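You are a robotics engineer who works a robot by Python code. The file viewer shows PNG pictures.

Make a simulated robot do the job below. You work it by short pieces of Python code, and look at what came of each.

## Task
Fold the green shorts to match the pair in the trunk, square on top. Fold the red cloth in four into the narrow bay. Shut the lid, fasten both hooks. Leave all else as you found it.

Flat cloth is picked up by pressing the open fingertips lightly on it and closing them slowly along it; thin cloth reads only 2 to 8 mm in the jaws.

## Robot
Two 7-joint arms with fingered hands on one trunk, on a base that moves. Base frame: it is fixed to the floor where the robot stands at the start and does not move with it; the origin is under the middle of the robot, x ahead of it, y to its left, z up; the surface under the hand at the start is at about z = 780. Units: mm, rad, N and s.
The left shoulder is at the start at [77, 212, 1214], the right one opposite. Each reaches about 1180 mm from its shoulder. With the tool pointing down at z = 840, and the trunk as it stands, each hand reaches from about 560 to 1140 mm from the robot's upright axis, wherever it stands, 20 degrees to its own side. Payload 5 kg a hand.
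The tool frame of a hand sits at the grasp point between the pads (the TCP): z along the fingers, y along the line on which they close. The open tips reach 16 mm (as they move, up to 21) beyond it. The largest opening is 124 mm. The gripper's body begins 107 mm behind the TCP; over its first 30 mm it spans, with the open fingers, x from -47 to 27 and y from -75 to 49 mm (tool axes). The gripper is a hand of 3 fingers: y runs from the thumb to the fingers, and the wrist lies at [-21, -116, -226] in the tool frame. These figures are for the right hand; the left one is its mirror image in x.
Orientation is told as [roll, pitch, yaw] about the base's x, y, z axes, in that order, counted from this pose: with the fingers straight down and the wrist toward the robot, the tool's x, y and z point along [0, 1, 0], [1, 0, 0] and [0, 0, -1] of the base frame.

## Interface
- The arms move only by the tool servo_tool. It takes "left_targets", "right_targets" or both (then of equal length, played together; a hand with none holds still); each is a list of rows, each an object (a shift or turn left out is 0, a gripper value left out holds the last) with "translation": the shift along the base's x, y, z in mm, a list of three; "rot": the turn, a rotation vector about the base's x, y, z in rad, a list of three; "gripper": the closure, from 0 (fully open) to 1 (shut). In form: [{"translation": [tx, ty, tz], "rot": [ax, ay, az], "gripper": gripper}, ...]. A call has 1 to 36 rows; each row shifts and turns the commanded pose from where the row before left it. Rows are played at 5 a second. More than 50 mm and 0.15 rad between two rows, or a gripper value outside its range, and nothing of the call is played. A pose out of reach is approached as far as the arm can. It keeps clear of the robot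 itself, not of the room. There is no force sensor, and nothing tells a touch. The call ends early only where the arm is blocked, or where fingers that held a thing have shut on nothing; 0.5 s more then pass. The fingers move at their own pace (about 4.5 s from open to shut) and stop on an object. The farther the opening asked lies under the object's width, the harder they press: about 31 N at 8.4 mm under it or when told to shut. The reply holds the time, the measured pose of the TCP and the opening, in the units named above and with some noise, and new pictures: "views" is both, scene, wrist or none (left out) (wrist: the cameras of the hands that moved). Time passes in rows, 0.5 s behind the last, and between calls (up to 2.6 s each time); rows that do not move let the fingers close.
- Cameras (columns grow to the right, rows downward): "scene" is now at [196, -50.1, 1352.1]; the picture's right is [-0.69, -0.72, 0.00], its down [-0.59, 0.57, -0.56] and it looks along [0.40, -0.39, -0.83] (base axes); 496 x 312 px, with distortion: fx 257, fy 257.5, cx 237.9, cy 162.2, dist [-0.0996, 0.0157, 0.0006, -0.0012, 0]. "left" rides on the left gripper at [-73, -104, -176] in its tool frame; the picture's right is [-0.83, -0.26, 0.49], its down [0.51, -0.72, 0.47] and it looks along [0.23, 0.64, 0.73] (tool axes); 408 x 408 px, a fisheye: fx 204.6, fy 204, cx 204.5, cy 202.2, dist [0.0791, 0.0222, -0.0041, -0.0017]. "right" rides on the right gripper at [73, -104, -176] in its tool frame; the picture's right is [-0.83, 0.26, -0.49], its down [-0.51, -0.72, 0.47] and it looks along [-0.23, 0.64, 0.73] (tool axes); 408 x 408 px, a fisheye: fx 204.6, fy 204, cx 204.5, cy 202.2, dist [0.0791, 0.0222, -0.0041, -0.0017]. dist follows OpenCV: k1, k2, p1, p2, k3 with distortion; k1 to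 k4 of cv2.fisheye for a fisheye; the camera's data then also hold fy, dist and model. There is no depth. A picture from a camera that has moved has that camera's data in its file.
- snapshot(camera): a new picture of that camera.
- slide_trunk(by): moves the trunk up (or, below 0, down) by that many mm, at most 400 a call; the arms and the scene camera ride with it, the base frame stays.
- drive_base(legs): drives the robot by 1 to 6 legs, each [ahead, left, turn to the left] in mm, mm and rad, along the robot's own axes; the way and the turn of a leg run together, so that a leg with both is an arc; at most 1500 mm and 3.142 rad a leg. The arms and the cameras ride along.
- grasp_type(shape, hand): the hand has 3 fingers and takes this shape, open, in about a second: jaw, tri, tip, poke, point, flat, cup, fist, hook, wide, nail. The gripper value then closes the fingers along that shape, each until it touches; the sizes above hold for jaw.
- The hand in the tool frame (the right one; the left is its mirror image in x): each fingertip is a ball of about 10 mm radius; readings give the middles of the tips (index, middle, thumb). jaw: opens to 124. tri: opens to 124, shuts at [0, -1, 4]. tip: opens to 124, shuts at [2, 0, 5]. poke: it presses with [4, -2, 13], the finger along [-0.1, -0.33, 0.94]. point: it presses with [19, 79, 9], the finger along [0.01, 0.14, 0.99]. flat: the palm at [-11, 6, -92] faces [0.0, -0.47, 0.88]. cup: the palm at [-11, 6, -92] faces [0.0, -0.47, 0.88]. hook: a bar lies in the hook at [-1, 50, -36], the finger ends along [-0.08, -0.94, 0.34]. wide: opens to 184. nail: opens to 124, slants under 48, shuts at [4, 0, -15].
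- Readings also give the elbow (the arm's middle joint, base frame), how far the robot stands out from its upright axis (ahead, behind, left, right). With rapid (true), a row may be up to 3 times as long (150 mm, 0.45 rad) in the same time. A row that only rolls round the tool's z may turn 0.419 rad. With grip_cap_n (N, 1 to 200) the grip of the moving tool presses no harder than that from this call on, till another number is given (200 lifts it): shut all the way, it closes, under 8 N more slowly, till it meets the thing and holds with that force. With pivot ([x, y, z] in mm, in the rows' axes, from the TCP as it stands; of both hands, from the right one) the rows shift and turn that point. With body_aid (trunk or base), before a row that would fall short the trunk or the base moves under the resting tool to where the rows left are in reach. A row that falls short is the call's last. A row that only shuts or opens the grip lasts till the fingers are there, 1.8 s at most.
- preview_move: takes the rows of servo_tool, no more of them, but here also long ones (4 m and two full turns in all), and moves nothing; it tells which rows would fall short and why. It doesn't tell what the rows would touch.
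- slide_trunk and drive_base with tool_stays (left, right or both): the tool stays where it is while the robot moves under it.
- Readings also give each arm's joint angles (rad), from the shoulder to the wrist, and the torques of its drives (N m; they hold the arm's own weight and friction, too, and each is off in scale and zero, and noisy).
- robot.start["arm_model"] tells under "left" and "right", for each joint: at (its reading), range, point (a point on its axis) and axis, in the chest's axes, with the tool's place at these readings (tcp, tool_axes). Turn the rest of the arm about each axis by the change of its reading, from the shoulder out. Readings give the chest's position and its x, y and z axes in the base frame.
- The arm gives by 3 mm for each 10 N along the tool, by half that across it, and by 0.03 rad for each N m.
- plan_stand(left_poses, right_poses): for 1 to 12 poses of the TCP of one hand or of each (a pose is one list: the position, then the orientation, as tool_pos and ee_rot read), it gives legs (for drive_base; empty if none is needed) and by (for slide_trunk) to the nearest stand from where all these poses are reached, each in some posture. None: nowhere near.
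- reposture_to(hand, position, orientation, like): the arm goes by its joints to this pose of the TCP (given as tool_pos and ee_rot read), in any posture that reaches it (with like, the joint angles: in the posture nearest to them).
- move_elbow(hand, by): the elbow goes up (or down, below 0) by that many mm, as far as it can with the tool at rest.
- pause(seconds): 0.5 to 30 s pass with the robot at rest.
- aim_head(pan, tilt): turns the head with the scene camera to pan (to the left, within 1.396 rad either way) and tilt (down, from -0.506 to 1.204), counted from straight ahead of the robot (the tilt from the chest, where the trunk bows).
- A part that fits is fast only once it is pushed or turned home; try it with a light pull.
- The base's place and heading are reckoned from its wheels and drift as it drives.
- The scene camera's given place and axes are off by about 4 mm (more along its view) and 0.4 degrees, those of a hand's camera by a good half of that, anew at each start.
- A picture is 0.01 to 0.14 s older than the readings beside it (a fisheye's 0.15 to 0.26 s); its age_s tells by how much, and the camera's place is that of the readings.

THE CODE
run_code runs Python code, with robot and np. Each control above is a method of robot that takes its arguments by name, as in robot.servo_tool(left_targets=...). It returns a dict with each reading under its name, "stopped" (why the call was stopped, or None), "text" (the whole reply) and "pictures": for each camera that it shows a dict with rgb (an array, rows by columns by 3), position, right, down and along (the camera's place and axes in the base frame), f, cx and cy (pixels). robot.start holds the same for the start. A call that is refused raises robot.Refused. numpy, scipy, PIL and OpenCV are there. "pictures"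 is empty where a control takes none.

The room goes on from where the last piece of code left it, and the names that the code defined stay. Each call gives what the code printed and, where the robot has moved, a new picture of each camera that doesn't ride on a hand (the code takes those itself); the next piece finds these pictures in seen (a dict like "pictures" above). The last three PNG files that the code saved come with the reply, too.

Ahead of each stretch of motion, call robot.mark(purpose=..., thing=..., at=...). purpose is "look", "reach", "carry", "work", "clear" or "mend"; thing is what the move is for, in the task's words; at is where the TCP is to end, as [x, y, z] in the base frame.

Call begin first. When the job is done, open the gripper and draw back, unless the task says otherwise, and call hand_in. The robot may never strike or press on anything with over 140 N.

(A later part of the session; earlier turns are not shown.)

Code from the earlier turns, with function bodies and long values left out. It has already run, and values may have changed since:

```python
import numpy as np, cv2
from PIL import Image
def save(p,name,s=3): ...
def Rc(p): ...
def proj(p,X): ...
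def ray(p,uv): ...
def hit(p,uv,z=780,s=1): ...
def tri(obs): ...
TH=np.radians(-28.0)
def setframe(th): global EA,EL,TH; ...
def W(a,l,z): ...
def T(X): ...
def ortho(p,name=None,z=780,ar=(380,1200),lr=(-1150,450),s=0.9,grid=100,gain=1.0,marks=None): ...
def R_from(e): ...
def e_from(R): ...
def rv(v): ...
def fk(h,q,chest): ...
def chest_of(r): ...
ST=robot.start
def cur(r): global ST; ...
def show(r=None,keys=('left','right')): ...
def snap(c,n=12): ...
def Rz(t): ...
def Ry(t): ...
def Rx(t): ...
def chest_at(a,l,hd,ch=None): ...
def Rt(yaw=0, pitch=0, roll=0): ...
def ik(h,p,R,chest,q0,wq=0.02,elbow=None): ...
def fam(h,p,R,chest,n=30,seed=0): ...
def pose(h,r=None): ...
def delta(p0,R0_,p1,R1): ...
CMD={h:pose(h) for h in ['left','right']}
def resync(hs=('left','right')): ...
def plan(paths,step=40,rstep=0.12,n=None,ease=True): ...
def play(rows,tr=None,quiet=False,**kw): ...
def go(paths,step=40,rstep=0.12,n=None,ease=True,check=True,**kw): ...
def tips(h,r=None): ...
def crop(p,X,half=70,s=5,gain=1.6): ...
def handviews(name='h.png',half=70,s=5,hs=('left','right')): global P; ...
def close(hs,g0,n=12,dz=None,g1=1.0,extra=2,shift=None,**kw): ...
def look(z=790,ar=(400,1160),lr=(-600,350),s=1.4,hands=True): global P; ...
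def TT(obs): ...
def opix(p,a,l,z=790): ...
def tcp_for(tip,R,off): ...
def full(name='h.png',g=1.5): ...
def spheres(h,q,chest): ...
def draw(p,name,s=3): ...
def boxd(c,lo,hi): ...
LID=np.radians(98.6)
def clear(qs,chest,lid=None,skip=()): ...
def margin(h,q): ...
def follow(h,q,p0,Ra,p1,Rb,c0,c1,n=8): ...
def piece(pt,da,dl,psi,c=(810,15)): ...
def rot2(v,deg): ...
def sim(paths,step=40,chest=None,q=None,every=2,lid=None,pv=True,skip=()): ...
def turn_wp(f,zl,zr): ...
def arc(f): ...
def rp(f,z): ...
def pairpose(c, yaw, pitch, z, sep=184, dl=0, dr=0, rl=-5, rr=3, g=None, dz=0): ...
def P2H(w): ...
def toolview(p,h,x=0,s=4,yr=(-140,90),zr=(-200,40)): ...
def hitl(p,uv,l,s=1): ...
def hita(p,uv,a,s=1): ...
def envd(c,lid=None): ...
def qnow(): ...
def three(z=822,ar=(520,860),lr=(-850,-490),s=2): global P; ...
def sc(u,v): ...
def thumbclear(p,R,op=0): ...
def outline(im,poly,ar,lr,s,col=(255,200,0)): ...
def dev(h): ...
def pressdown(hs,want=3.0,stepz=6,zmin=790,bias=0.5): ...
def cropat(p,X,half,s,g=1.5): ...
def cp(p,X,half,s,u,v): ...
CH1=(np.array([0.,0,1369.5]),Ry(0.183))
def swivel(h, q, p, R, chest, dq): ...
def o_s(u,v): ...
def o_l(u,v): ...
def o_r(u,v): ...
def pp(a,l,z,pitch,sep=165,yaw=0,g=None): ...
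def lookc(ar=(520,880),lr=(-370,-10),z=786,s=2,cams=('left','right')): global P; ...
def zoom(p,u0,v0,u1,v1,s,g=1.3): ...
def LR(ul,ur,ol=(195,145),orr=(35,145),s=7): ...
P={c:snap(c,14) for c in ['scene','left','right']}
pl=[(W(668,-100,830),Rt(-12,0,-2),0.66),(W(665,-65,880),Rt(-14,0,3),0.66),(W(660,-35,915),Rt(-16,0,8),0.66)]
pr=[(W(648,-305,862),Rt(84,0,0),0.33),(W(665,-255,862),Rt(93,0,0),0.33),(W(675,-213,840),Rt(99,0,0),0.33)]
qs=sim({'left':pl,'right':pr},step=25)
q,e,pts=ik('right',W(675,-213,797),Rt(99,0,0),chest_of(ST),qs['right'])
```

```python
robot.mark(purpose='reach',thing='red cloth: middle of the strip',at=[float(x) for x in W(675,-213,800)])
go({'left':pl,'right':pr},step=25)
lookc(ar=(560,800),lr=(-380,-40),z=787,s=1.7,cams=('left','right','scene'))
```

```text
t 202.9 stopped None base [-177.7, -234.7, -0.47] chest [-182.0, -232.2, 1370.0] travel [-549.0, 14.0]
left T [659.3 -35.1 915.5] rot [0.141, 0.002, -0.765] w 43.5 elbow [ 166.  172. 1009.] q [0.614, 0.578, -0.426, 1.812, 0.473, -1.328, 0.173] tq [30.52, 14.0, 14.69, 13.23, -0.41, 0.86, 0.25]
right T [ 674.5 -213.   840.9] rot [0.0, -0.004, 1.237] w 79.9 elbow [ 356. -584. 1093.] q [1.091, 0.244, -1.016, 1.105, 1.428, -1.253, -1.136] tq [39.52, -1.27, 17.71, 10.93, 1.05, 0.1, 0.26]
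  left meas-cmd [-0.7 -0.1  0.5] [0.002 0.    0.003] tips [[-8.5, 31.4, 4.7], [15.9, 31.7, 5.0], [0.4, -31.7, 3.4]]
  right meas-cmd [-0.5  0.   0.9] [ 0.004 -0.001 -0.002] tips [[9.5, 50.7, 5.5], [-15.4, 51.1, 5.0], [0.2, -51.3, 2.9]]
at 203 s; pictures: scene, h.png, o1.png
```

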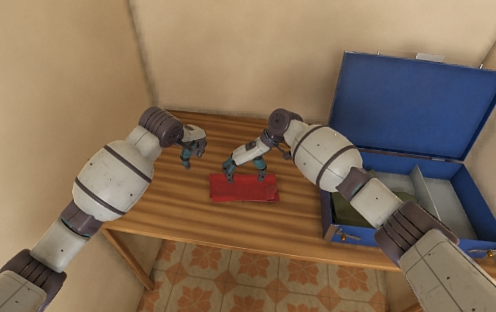

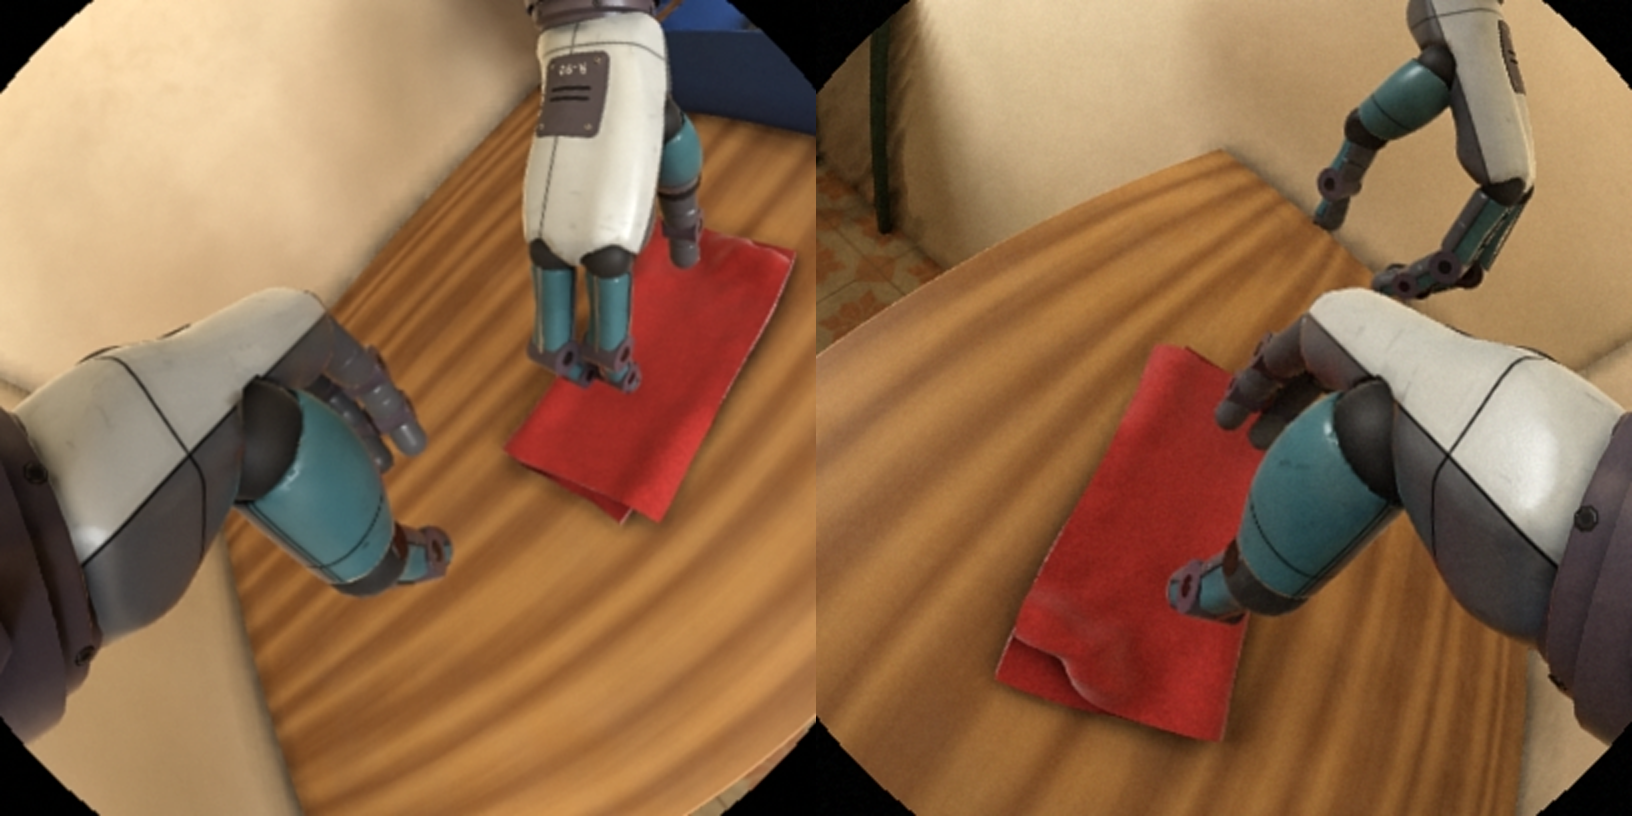

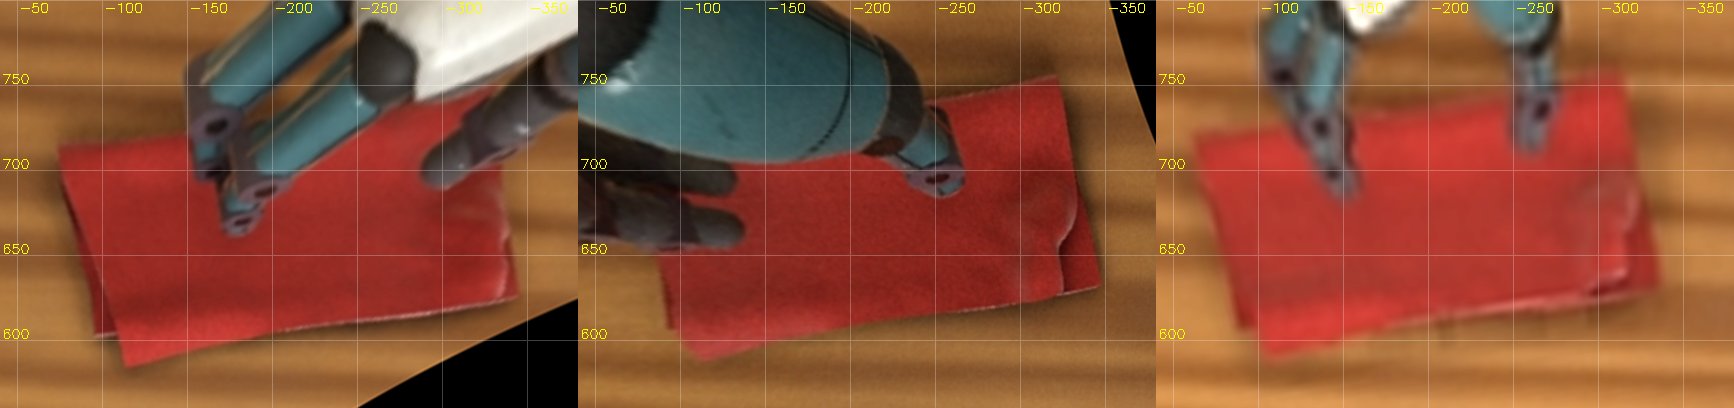

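```python
go({'right':[(W(674,-213,806),Rt(101,1.3,0),0.33)]},step=14,quiet=True)
pressdown(['right'],want=4.0,stepz=5,zmin=788,bias=0.7)
robot.mark(purpose='work',thing='red cloth: pinch the second fold',at=[float(x) for x in W(674,-213,799)])
close(['right'],0.33,n=20)
lookc(ar=(560,800),lr=(-380,-40),z=787,s=1.7,cams=('left','right','scene'))
Image.fromarray(zoom(P['scene'],195,150,295,215,13)).save('zs.png')
```

```text
{'right': (np.float64(801.0), np.float64(1.9))}
{'right': (np.float64(797.4), np.float64(4.4))}
t 212.8 stopped None base [-177.6, -234.7, -0.47] chest [-182.2, -231.6, 1370.1] travel [-549.0, 14.0]
right T [ 673.2 -210.8  801.7] rot [0.0, -0.03, 1.274] w 11.1 elbow [ 350. -567. 1081.] q [1.063, 0.209, -1.002, 1.005, 1.449, -1.237, -1.258] tq [35.71, 0.9, 13.73, 7.66, -0.12, -0.1, 0.03]
  right meas-cmd [-0.8  2.2  4.3] [ 0.007 -0.002 -0.   ] tips [[7.7, 15.0, 4.6], [-15.1, 14.7, 3.8], [1.3, -11.2, 2.0]]
at 213 s; pictures: scene, h.png, o1.png, zs.png
```

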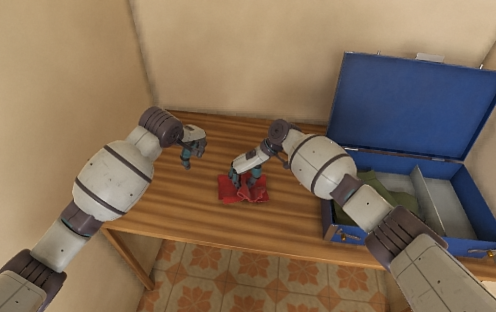

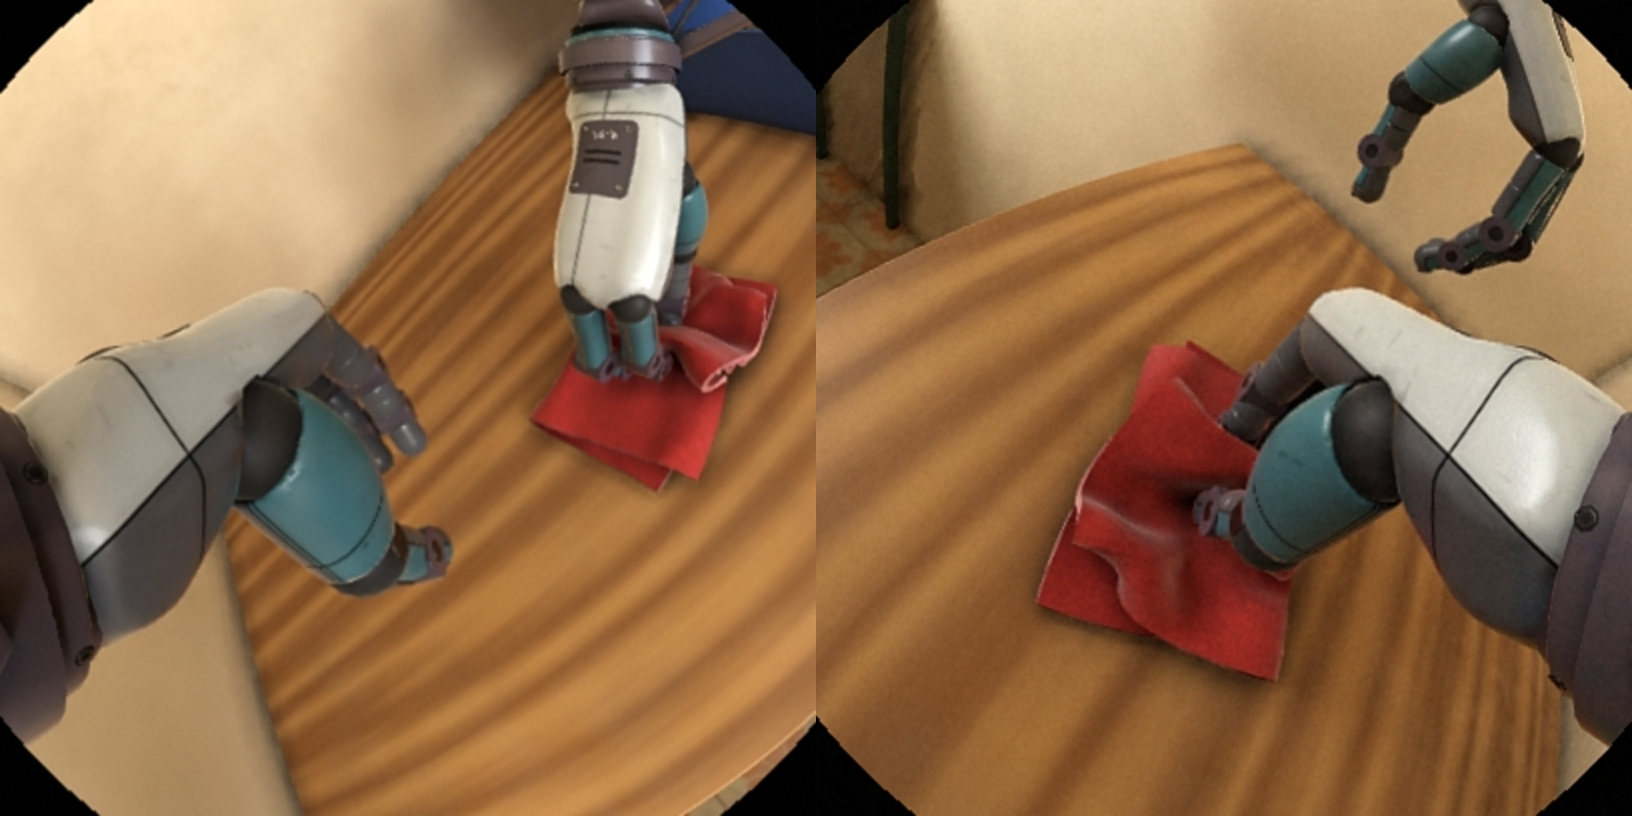

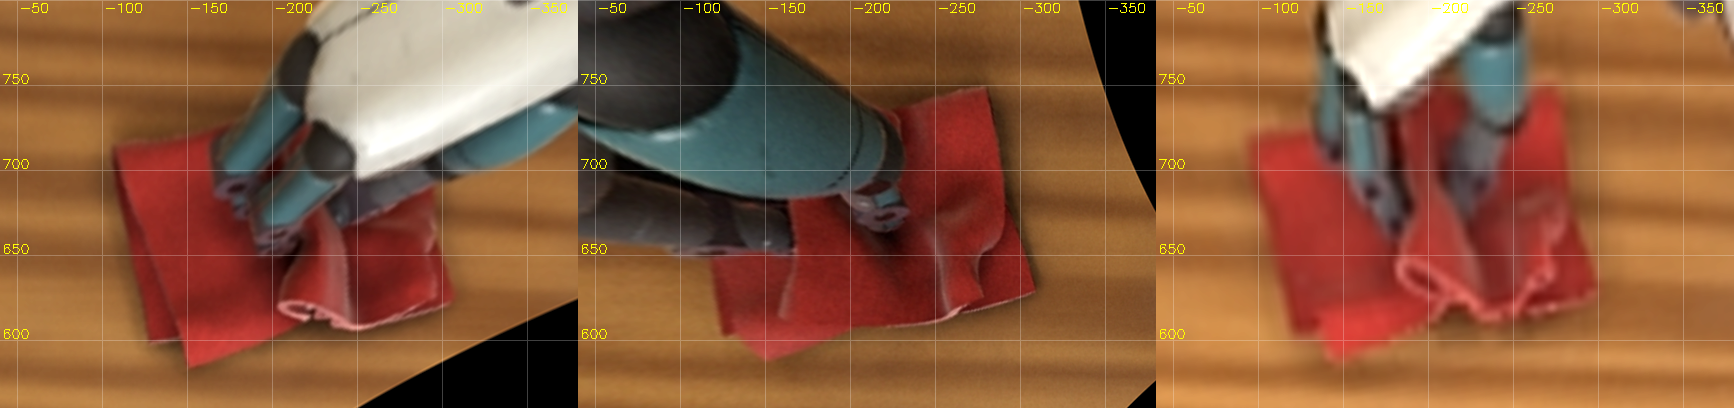

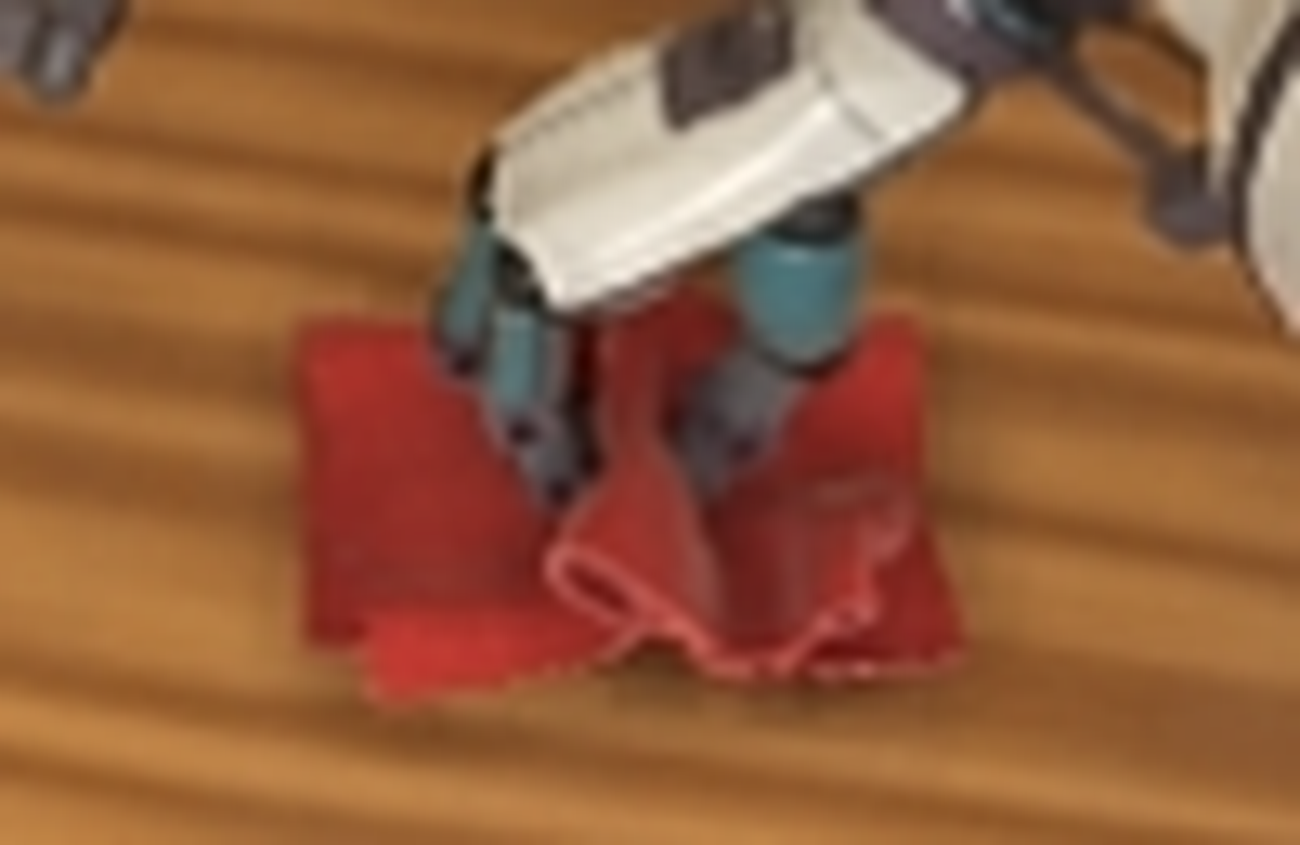

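```python
robot.mark(purpose='carry',thing='red cloth',at=[float(x) for x in W(675,-235,950)])
pr=[(W(674,-213,830),Rt(101,2,0),None),(W(674,-216,890),Rt(98,10,0),None),(W(675,-235,950),Rt(75,28,0),None)]
sim({'right':pr},step=22,pv=False,every=4)
go({'right':pr},step=22)
P={c:snap(c,8) for c in ['scene','left','right']}; full()
Image.fromarray(zoom(P['scene'],185,110,305,215,10)).save('zs.png')
```

```text
3  r [ 674 -215  871] e0 m(0.66, 2) el[ 346 -595 1084] [(74, 'el-lwall'), (112, 'fa-tl'), (89, 'hd-hd')]
7  r [ 675 -227  934] e0 m(0.8, 2) el[ 300 -660 1057] [(74, 'el-lwall'), (110, 'fa-tf'), (110, 'hd-hd')]
9  r [ 675 -235  950] e0 m(0.85, 2) el[ 274 -682 1042] [(74, 'el-lwall'), (101, 'fa-tf'), (126, 'hd-hd')]
t 215.3 stopped None base [-177.6, -234.7, -0.47] chest [-181.7, -232.2, 1370.0] travel [-549.0, 14.0]
right T [ 674.4 -234.5  951.6] rot [-0.002, -0.487, 0.824] w 8.4 elbow [ 273. -679. 1039.] q [0.86, 0.438, -0.735, 1.489, 1.55, -0.913, -0.897] tq [34.62, 4.97, 17.42, 11.93, 1.23, 1.06, 0.25]
  right meas-cmd [-0.6  0.5  1.6] [-0.002 -0.     0.003] tips [[7.3, 16.1, 5.8], [-14.8, 14.9, 5.6], [-1.5, -8.9, 2.2]]
at 216 s; pictures: scene, h.png, zs.png
```

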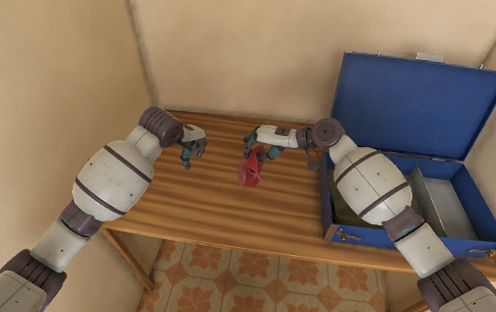

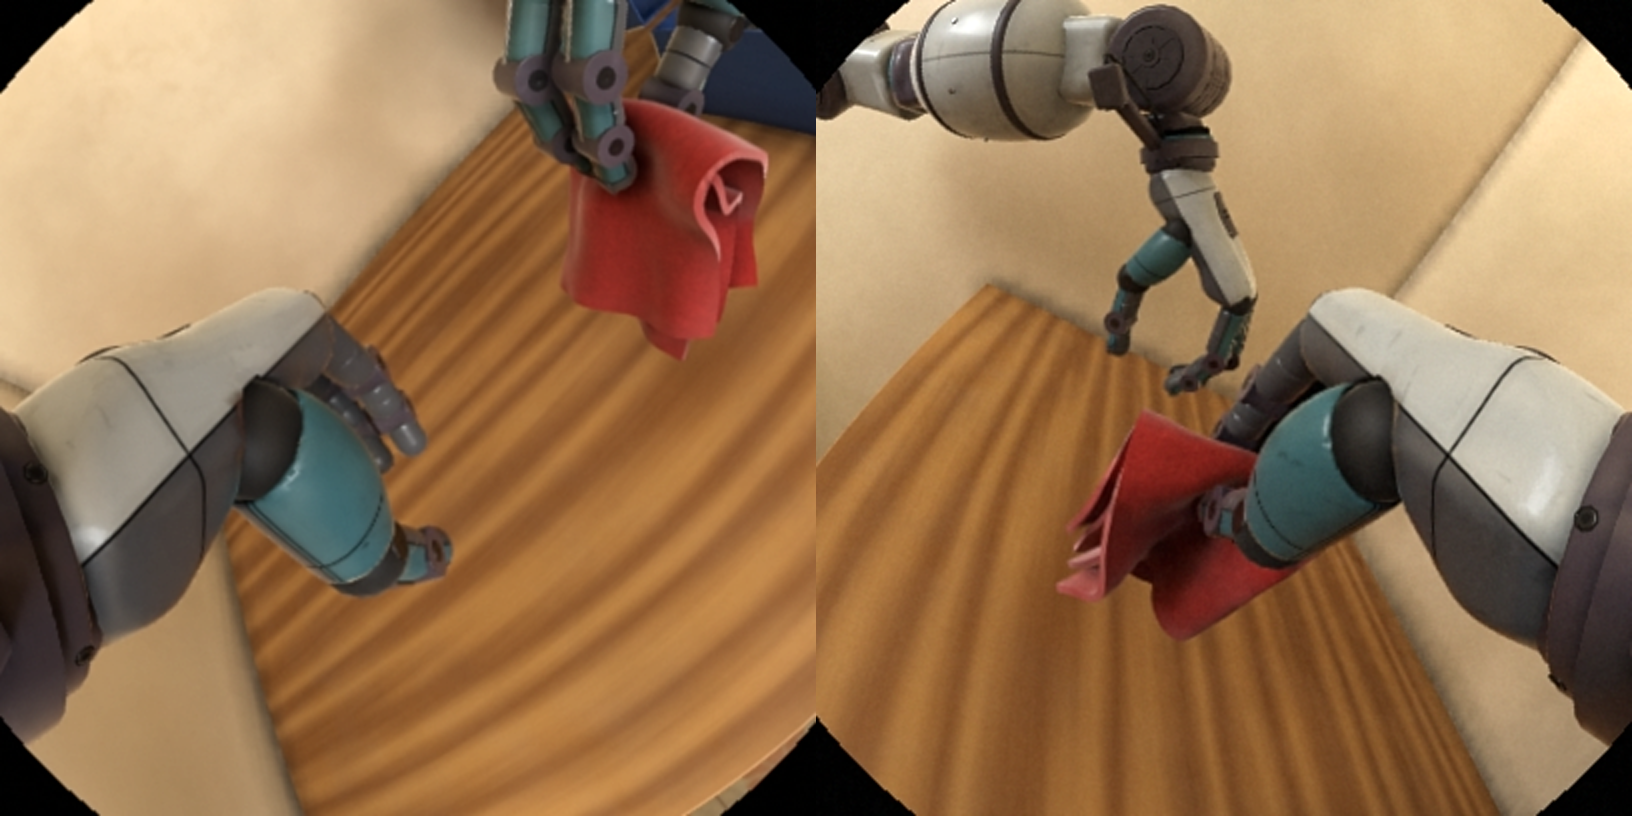

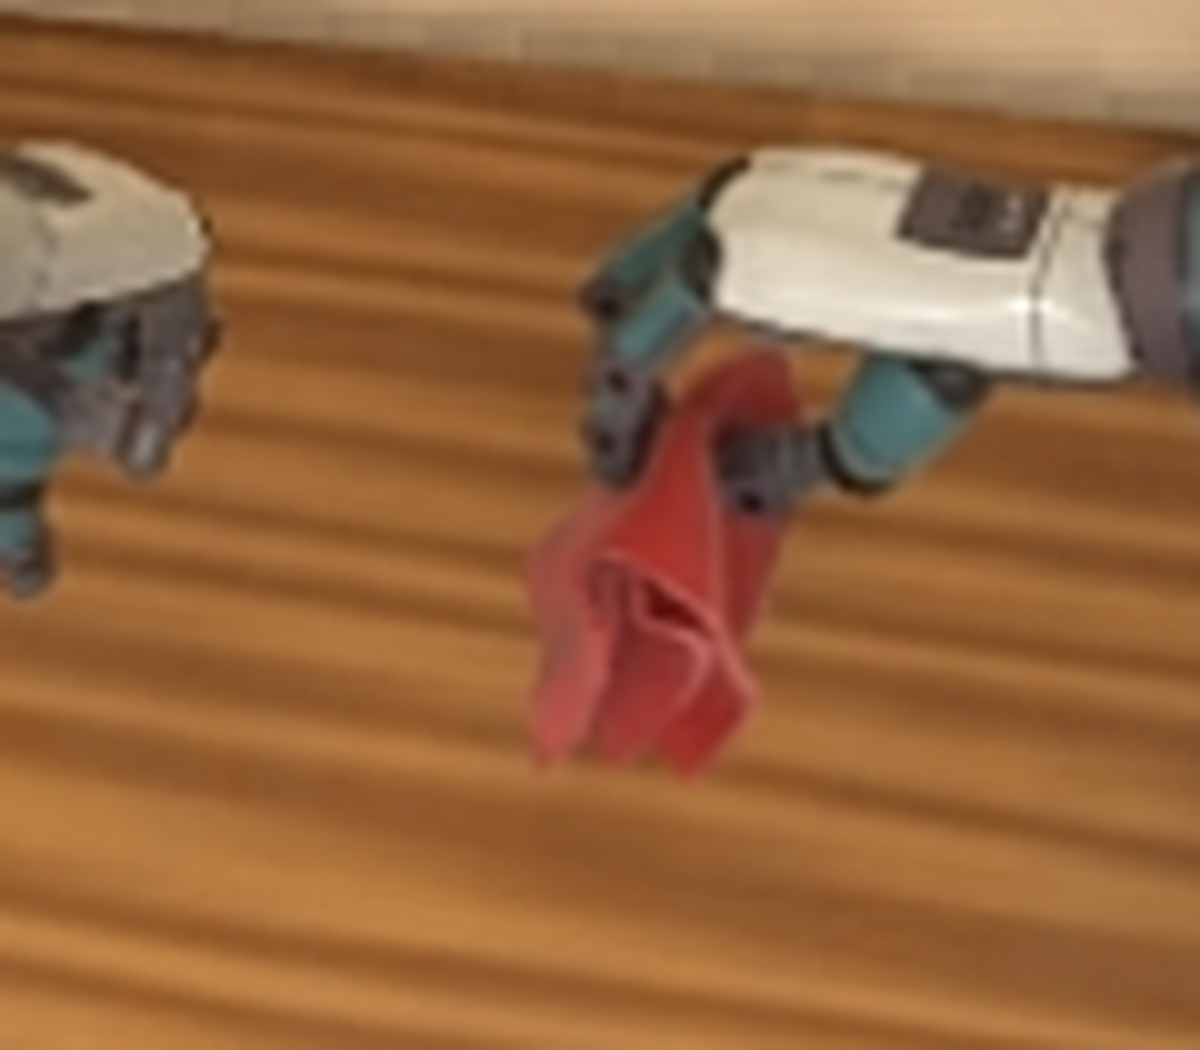

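```python
Image.fromarray(zoom(P['left'],270,35,400,190,7)).save('zl.png')
Image.fromarray(zoom(P['right'],110,190,250,330,8)).save('zr.png')
print(T(np.r_[ST['base'][:2],0]) if 'base' in ST else ST.keys())
```

```text
dict_keys(['stopped', 'text', 't', 'left_tool_pos', 'left_ee_rot', 'left_grip_width', 'left_shape', 'left_fingertips', 'left_joint angles', 'left_joint torques', 'left_elbow', 'right_tool_pos', 'right_ee_rot', 'right_grip_width', 'right_shape', 'right_fingertips', 'right_joint angles', 'right_joint torques', 'right_elbow', 'trunk travel left (down, up)', 'robot x, y, heading', 'stands out', 'chest position', 'chest axes', 'head pan, tilt', 'pictures', 'arm_model', "right joints allow a turn about the tool's z of", "left joints allow a turn about the tool's z of", 'stopped in row 4 (left hand)', 'stopped in row 12 (left hand)'])
at 216 s; pictures: zl.png, zr.png
```

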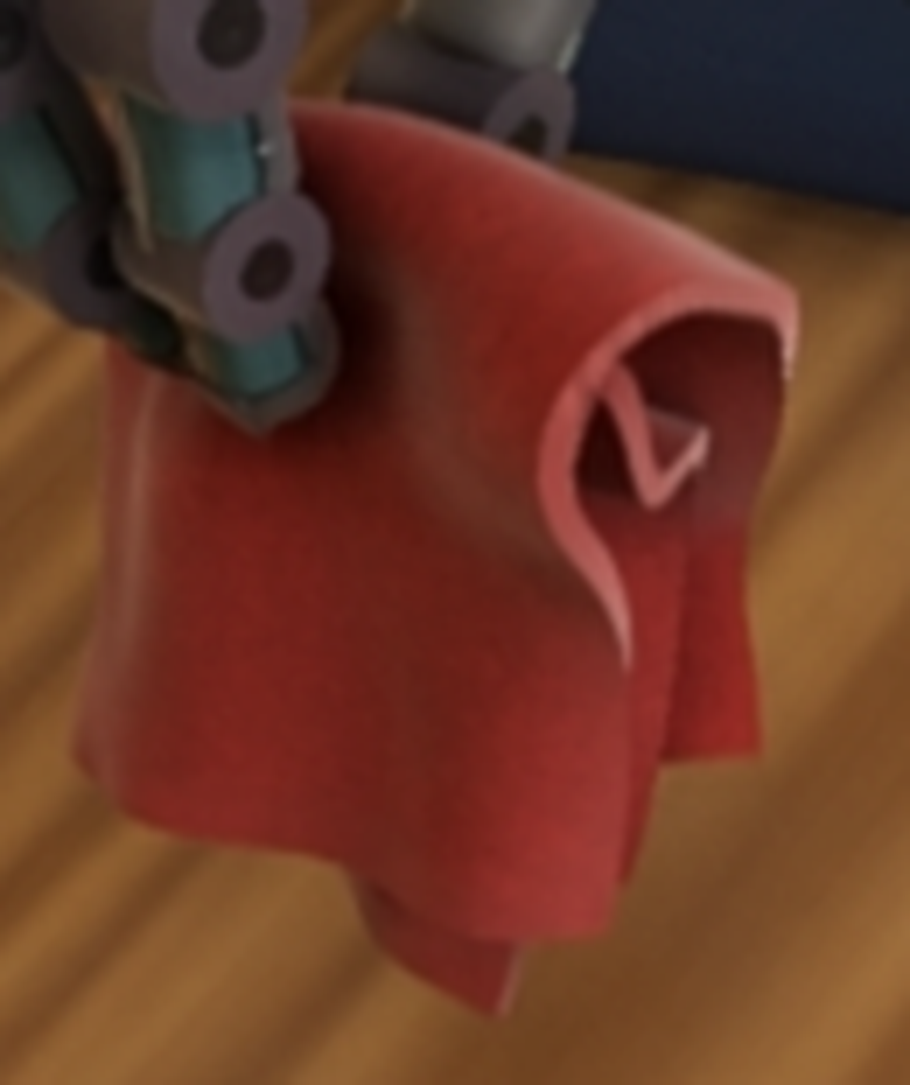

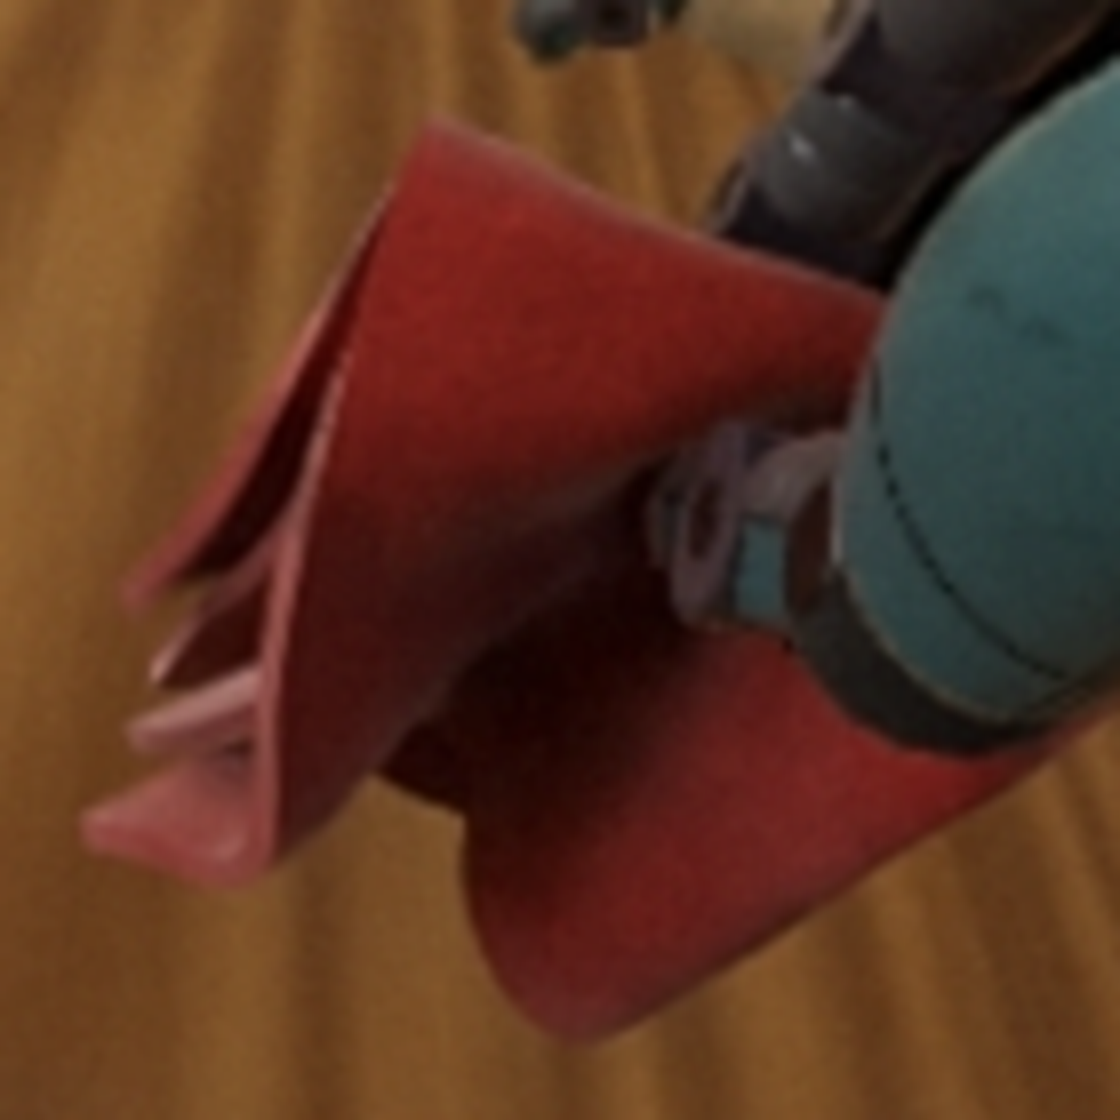

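```python
c0=chest_of(ST); print(T(np.r_[ST['robot x, y, heading'][:2],0]), np.degrees(ST['robot x, y, heading'][2]-TH), T(c0[0]), CH1)
pc=W(690,-330,1035); Rc=Rt(0,25,0)
qR,e,pts=follow('right',np.array(ST['right_joint angles']),*CMD['right'],pc,Rc,c0,c0,12); print('carry',qR.round(2),T(pts[3]).round(),clear({'right':qR},c0))
path=[((745,-932,1030),(0,28,0)),((760,-932,905),(0,30,0)),((735,-932,860),(0,30,0)),((680,-932,830),(0,25,0)),((635,-932,815),(0,18,0))]
for (ba,bl,hd) in [(-47,-626,0),(-47,-550,0),(-47,-480,0),(-47,-420,0),(-47,-480,-10),(-47,-420,-15),(-20,-500,0),(-47,-550,-10)]:
    ch=chest_at(ba,bl,hd,CH1); 
    # hand rides along with the base
    M=ch[1]@c0[1].T; p=ch[0]+M@(pc-c0[0]); R=M@Rc; q=qR.copy(); s=f'{ba,bl,hd} start {T(p).round()}'
    for x,o in path:
        q,e,pts=follow('right',q,p,R,W(*x),Rt(*o),ch,ch,5); p,R=W(*x),Rt(*o)
        s+=f"\n    {x} e{e:.0f} m{margin('right',q)} el{T(pts[3]).round()} {clear({'right':q},ch)['right']} {clear({'right':q},ch,skip=('tf','tr','tb','table','lid'))['right']}"
    print(s)
```

```text
[ -46.627 -290.606    0.   ] 1.070983628851311 [ -51.42  -290.323 1370.   ] (array([   0. ,    0. , 1369.5]), array([[ 0.983,  0.   ,  0.182],
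       [ 0.   ,  1.   ,  0.   ],
       [-0.182,  0.   ,  0.983]]))
carry [ 0.67  0.31 -0.6   1.97 -0.12 -1.33  0.69] [ 216. -624.  973.] {'right': (156, 'fa-tf')}
(-47, -626, 0) start [ 693. -673. 1032.]
    (745, -932, 1030) e0 m(0.65, 4) el[  153. -1083.   995.] (-23, 'fa-rwall') (-23, 'fa-rwall')
    (760, -932, 905) e0 m(0.84, 4) el[  123. -1059.   968.] (-13, 'fa-rwall') (-13, 'fa-rwall')
    (735, -932, 860) e0 m(0.84, 4) el[   91. -1046.   951.] (2, 'fa-rwall') (2, 'fa-rwall')
    (680, -932, 830) e0 m(0.76, 4) el[   57. -1083.   962.] (25, 'fa-rwall') (25, 'fa-rwall')
    (635, -932, 815) e0 m(0.69, 4) el[   43. -1115.   980.] (19, 'hd-tf') (30, 'wr-rwall')
(-47, -550, 0) start [ 693. -597. 1032.]
    (745, -932, 1030) e0 m(0.7, 4) el[  135. -1034.  1006.] (-7, 'fa-rwall') (-7, 'fa-rwall')
    (760, -932, 905) e0 m(0.89, 4) el[  112. -1000.   974.] (3, 'fa-rwall') (3, 'fa-rwall')
    (735, -932, 860) e0 m(0.9, 4) el[  82. -990.  959.] (15, 'fa-rwall') (15, 'fa-rwall')
    (680, -932, 830) e0 m(0.81, 4) el[   42. -1022.   969.] (29, 'wr-tf') (30, 'wr-rwall')
    (635, -932, 815) e0 m(0.74, 4) el[   25. -1059.   993.] (19, 'hd-tf') (30, 'wr-rwall')
(-47, -480, 0) start [ 693. -527. 1032.]
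    (745, -932, 1030) e0 m(0.78, 4) el[ 124. -986. 1018.] (7, 'fa-rwall') (7, 'fa-rwall')
    (760, -932, 905) e0 m(0.97, 2) el[ 108. -947.  983.] (17, 'fa-rwall') (17, 'fa-rwall')
    (735, -932, 860) e0 m(0.94, 2) el[  80. -938.  969.] (28, 'fa-rwall') (28, 'fa-rwall')
    (680, -932, 830) e0 m(0.89, 4) el[  37. -962.  975.] (29, 'wr-tf') (30, 'wr-rwall')
    (635, -932, 815) e0 m(0.82, 4) el[   15. -1001.  1001.] (19, 'hd-tf') (30, 'wr-rwall')
(-47, -420, 0) start [ 693. -467. 1032.]
    (745, -932, 1030) e0 m(0.86, 4) el[ 118. -941. 1030.] (18, 'fa-rwall') (18, 'fa-rwall')
    (760, -932, 905) e0 m(1.0, 2) el[ 110. -903.  994.] (28, 'fa-rwall') (28, 'fa-rwall')
    (735, -932, 860) e0 m(0.99, 2) el[  83. -898.  982.] (30, 'wr-rwall') (30, 'wr-rwall')
    (680, -932, 830) e0 m(0.97, 4) el[  38. -915.  985.] (29, 'wr-tf') (30, 'wr-rwall')
    (635, -932, 815) e0 m(0.9, 4) el[  12. -950. 1009.] (19, 'hd-tf') (30, 'wr-rwall')
(-47, -480, -10) start [ 673. -655. 1032.]
    (745, -932, 1030) e0 m(0.88, 4) el[ 121. -972. 1023.] (10, 'fa-rwall') (10, 'fa-rwall')
    (760, -932, 905) e0 m(0.87, 2) el[ 108. -933.  989.] (20, 'fa-rwall') (20, 'fa-rwall')
    (735, -932, 860) e0 m(0.87, 2) el[  80. -930.  975.] (30, 'wr-rwall') (30, 'wr-rwall')
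    (680, -932, 830) e0 m(0.97, 2) el[  37. -962.  983.] (29, 'wr-tf') (30, 'wr-rwall')
    (635, -932, 815) e0 m(0.91, 4) el[  14. -994. 1002.] (19, 'hd-tf') (30, 'wr-rwall')
(-47, -420, -15) start [ 655. -657. 1032.]
    (745, -932, 1030) e0 m(0.92, 2) el[ 116. -920. 1040.] (24, 'fa-rwall') (24, 'fa-rwall')
    (760, -932, 905) e0 m(0.84, 2) el[ 111. -882. 1007.] (30, 'wr-rwall') (30, 'wr-rwall')
    (735, -932, 860) e0 m(0.85, 2) el[  85. -878.  992.] (30, 'wr-rwall') (30, 'wr-rwall')
    (680, -932, 830) e0 m(0.94, 2) el[  39. -905.  993.] (29, 'wr-tf') (30, 'wr-rwall')
    (635, -932, 815) e0 m(1.03, 2) el[  13. -934. 1007.] (19, 'hd-tf') (30, 'wr-rwall')
(-20, -500, 0) start [ 720. -547. 1032.]
    (745, -932, 1030) e0 m(0.69, 4) el[  129. -1005.  1009.] (1, 'fa-rwall') (1, 'fa-rwall')
    (760, -932, 905) e0 m(0.87, 4) el[ 110. -964.  973.] (12, 'fa-rwall') (12, 'fa-rwall')
    (735, -932, 860) e0 m(0.88, 4) el[  81. -953.  959.] (24, 'fa-rwall') (24, 'fa-rwall')
    (680, -932, 830) e0 m(0.8, 4) el[  38. -973.  965.] (29, 'wr-tf') (30, 'wr-rwall')
    (635, -932, 815) e0 m(0.73, 4) el[   16. -1011.   991.] (19, 'hd-tf') (30, 'wr-rwall')
(-47, -550, -10) start [ 673. -725. 1032.]
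    (745, -932, 1030) e0 m(0.81, 4) el[  130. -1020.  1011.] (-2, 'fa-rwall') (-2, 'fa-rwall')
    (760, -932, 905) e0 m(0.83, 2) el[ 110. -985.  979.] (7, 'fa-rwall') (7, 'fa-rwall')
    (735, -932, 860) e0 m(0.83, 2) el[  81. -979.  964.] (18, 'fa-rwall') (18, 'fa-rwall')
    (680, -932, 830) e0 m(0.91, 4) el[   41. -1013.   971.] (29, 'wr-tf') (30, 'wr-rwall')
    (635, -932, 815) e0 m(0.83, 4) el[   21. -1042.   986.] (19, 'hd-tf') (30, 'wr-rwall')
at 216 s; pictures: none, as the robot has not moved
```

```python
def S(uv,o,s): return (uv[0]+o[0]*s,uv[1]+o[1]*s)
p,R=pose('right')
for n,obs in [('outer R',[(P['scene'],S((690,778),(185,110),10),10),(P['right'],S((82,825),(110,190),8),8)]),
 ('outer L',[(P['scene'],S((545,770),(185,110),10),10),(P['right'],S((125,600),(110,190),8),8)]),
 ('outer L2',[(P['left'],S((608,930),(270,35),7),7),(P['right'],S((125,600),(110,190),8),8)]),
 ('outer R2',[(P['left'],S((762,755),(270,35),7),7),(P['right'],S((82,825),(110,190),8),8)]),
 ('inner',[(P['left'],S((503,1015),(270,35),7),7),(P['right'],S((155,675),(110,190),8),8)]),
 ('loop',[(P['left'],S((640,320),(270,35),7),7),(P['right'],S((435,120),(110,190),8),8)])]:
    X,e=tri(obs); print(n,T(X).round(),e,'rel hand heading',(Rz(-TH-np.radians(75))@(X-p)).round())
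print(ST['stands out'])
ch=chest_at(-55,-435,-15,CH1)
pl=[(W(650,-40,960),Rt(-10,10,5),None),(W(640,-50,1000),Rt(-5,20,0),None)]
pr=[(W(685,-270,1000),Rt(42,27,0),None),(W(725,-330,1035),Rt(15,26,0),None)]
qs=sim({'left':pl,'right':pr},step=40)
M=ch[1]@c0[1].T
for h,x in (('left',pl[-1]),('right',pr[-1])): print(h,T(ch[0]+M@(x[0]-c0[0])).round())
print(clear(qs,ch))
```

```text
Traceback (most recent call last):
  File "code102", line 9, in <module>
    X,e=tri(obs); print(n,T(X).round(),e,'rel hand heading',(Rz(-TH-np.radians(75))@(X-p)).round())
        ~~~^^^^^
  File "code2", line 35, in tri
    uv=((uv[0]+.5)/s-.5,(uv[1]+.5)/s-.5); d=ray(p,uv); M=np.eye(3)-np.outer(d,d); A+=M; b+=M@p['position']; L.append((M,p['position']))
                                            ~~~^^^^^^
  File "code2", line 28, in ray
    return c@Rc(p)
             ~~^^^
TypeError: 'numpy.ndarray' object is not callable
at 216 s; pictures: none, as the robot has not moved
```

```python
def Rc(p): return np.array([p['right'],p['down'],p['along']],float)
p,R=pose('right')
for n,obs in [('outer R',[(P['scene'],S((690,778),(185,110),10),10),(P['right'],S((82,825),(110,190),8),8)]),
 ('outer L',[(P['scene'],S((545,770),(185,110),10),10),(P['right'],S((125,600),(110,190),8),8)]),
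 ('outer L2',[(P['left'],S((608,930),(270,35),7),7),(P['right'],S((125,600),(110,190),8),8)]),
 ('outer R2',[(P['left'],S((762,755),(270,35),7),7),(P['right'],S((82,825),(110,190),8),8)]),
 ('inner',[(P['left'],S((503,1015),(270,35),7),7),(P['right'],S((155,675),(110,190),8),8)]),
 ('loop',[(P['left'],S((640,320),(270,35),7),7),(P['right'],S((435,120),(110,190),8),8)])]:
    X,e=tri(obs); print(n,T(X).round(),e,'rel hand heading',(Rz(-TH-np.radians(75))@(X-p)).round())
print(ST['stands out'])
ch=chest_at(-55,-435,-15,CH1)
pl=[(W(650,-40,960),Rt(-10,10,5),None),(W(640,-50,1000),Rt(-5,20,0),None)]
pr=[(W(685,-270,1000),Rt(42,27,0),None),(W(725,-330,1035),Rt(15,26,0),None)]
qs=sim({'left':pl,'right':pr},step=40)
M=ch[1]@c0[1].T
for h,x in (('left',pl[-1]),('right',pr[-1])): print(h,T(ch[0]+M@(x[0]-c0[0])).round())
print(clear(qs,ch))
```

```text
outer R [ 620. -244.  854.] [3.1, 3.1] rel hand heading [-24.  50. -98.]
outer L [ 625. -193.  844.] [1.2, 1.2] rel hand heading [  27.   58. -107.]
outer L2 [ 617. -209.  860.] [3.0, 3.0] rel hand heading [ 10.  62. -92.]
outer R2 [ 613. -251.  859.] [2.8, 2.8] rel hand heading [-32.  55. -93.]
inner [ 632. -198.  831.] [2.6, 2.6] rel hand heading [  24.   50. -120.]
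loop [ 613. -223.  968.] [3.5, 3.5] rel hand heading [-5. 62. 16.]
[790.0, 260.0, 560.0, 490.0]
1  l [657 -36 928] e0 m(0.66, 4) el[ 157  178 1009] r [ 674 -242  966] e0 m(0.87, 2) el[ 252 -692 1028] [(69, 'el-lwall'), (108, 'fa-tf'), (135, 'hd-hd')]
3  l [653 -38 946] e0 m(0.6, 4) el[ 145  185 1007] r [ 679 -257  986] e0 m(0.76, 4) el[ 236 -703 1021] [(62, 'el-lwall'), (125, 'fa-tf'), (154, 'hd-hd')]
5  l [649 -41 965] e0 m(0.54, 4) el[ 132  190 1005] r [ 688 -276 1005] e0 m(0.67, 4) el[ 227 -699 1012] [(57, 'el-lwall'), (139, 'fa-tf'), (179, 'hd-hd')]
7  l [644 -45 985] e0 m(0.48, 4) el[ 117  194 1002] r [ 706 -304 1023] e0 m(0.63, 4) el[ 228 -687 1007] [(53, 'el-lwall'), (148, 'fa-tf'), (171, 'hd-hd')]
9  l [ 640  -50 1000] e0 m(0.44, 4) el[106 195 998] r [ 725 -330 1035] e0 m(0.63, 4) el[ 237 -679 1009] [(52, 'el-lwall'), (154, 'fa-tf'), (170, 'hd-hd')]
['every row is in reach', 'left fingertips at the last pose, as now bent (base frame): [[563.0, -368.0, 1006.0], [576.0, -348.0, 1006.0], [517.0, -329.0, 985.0]]', 'right fingertips at the last pose, as now bent (base frame): [[503.0, -628.0, 1039.0], [497.0, -649.0, 1038.0], [478.0, -631.0, 1030.0]]']
left [ 674. -389.  997.]
right [ 681. -681. 1031.]
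{'left': (176, 'hd-tl'), 'right': (162, 'hd-lid'), 'arms': (170, 'hd-hd')}
at 216 s; pictures: scene
```

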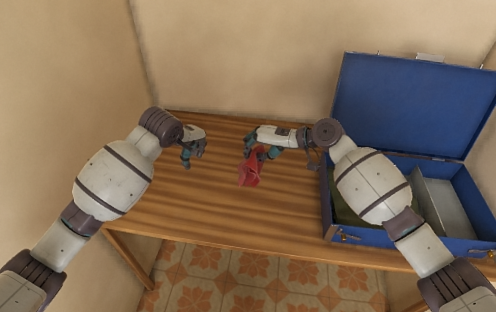

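```python
robot.mark(purpose='carry',thing='red cloth to the narrow bay',at=[float(x) for x in W(745,-930,1040)])
pr=[(W(685,-270,1005),Rt(42,27,0),None),(W(725,-330,1045),Rt(16,26,0),None)]
go({'right':pr},step=40,rstep=0.13)
r=cur(robot.drive_base(legs=[[9,-145,float(np.radians(-16))]])); resync(); show(r)
print(T(np.r_[ST['robot x, y, heading'][:2],0]), np.degrees(ST['robot x, y, heading'][2]-TH))
P={c:snap(c,8) for c in ['scene','left','right']}; full()
save(P['scene'],'sc.png',3)
```

```text
t 218.4 stopped None base [-177.6, -234.7, -0.47] chest [-181.6, -232.2, 1370.0] travel [-549.0, 14.0]
right T [ 725.  -329.3 1045.7] rot [0.01, -0.457, -0.211] w 7.3 elbow [ 226. -645.  987.] q [0.7, 0.347, -0.513, 1.892, 0.211, -1.103, 0.41] tq [30.87, 3.16, 14.17, 13.47, -0.77, 1.63, 0.24]
  right meas-cmd [-0.   0.7  0.7] [ 0.008 -0.005  0.003] tips [[7.1, 12.2, 4.0], [-15.8, 16.7, 5.0], [-6.6, -10.3, 1.1]]
t 220.8 stopped None base [-257.7, -363.0, -0.755] chest [-260.1, -359.5, 1369.7] travel [-549.0, 14.0]
left T [ 692.6 -388.3  914.9] rot [0.141, 0.001, -1.04] w 43.5 elbow [ 274.  -54. 1009.] q [0.614, 0.578, -0.426, 1.812, 0.471, -1.33, 0.175] tq [31.22, 14.0, 13.88, 14.14, -0.39, 0.77, 0.23]
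right T [ 674.9 -688.7 1045.5] rot [0.002, -0.457, -0.485] w 7.3 elbow [ 110. -856.  987.] q [0.702, 0.346, -0.517, 1.892, 0.204, -1.108, 0.407] tq [30.18, 3.46, 14.18, 13.95, -0.6, 1.63, 0.15]
[ -57.117 -441.493    0.   ] -15.258313532377153
at 221 s; pictures: scene, h.png, sc.png
```

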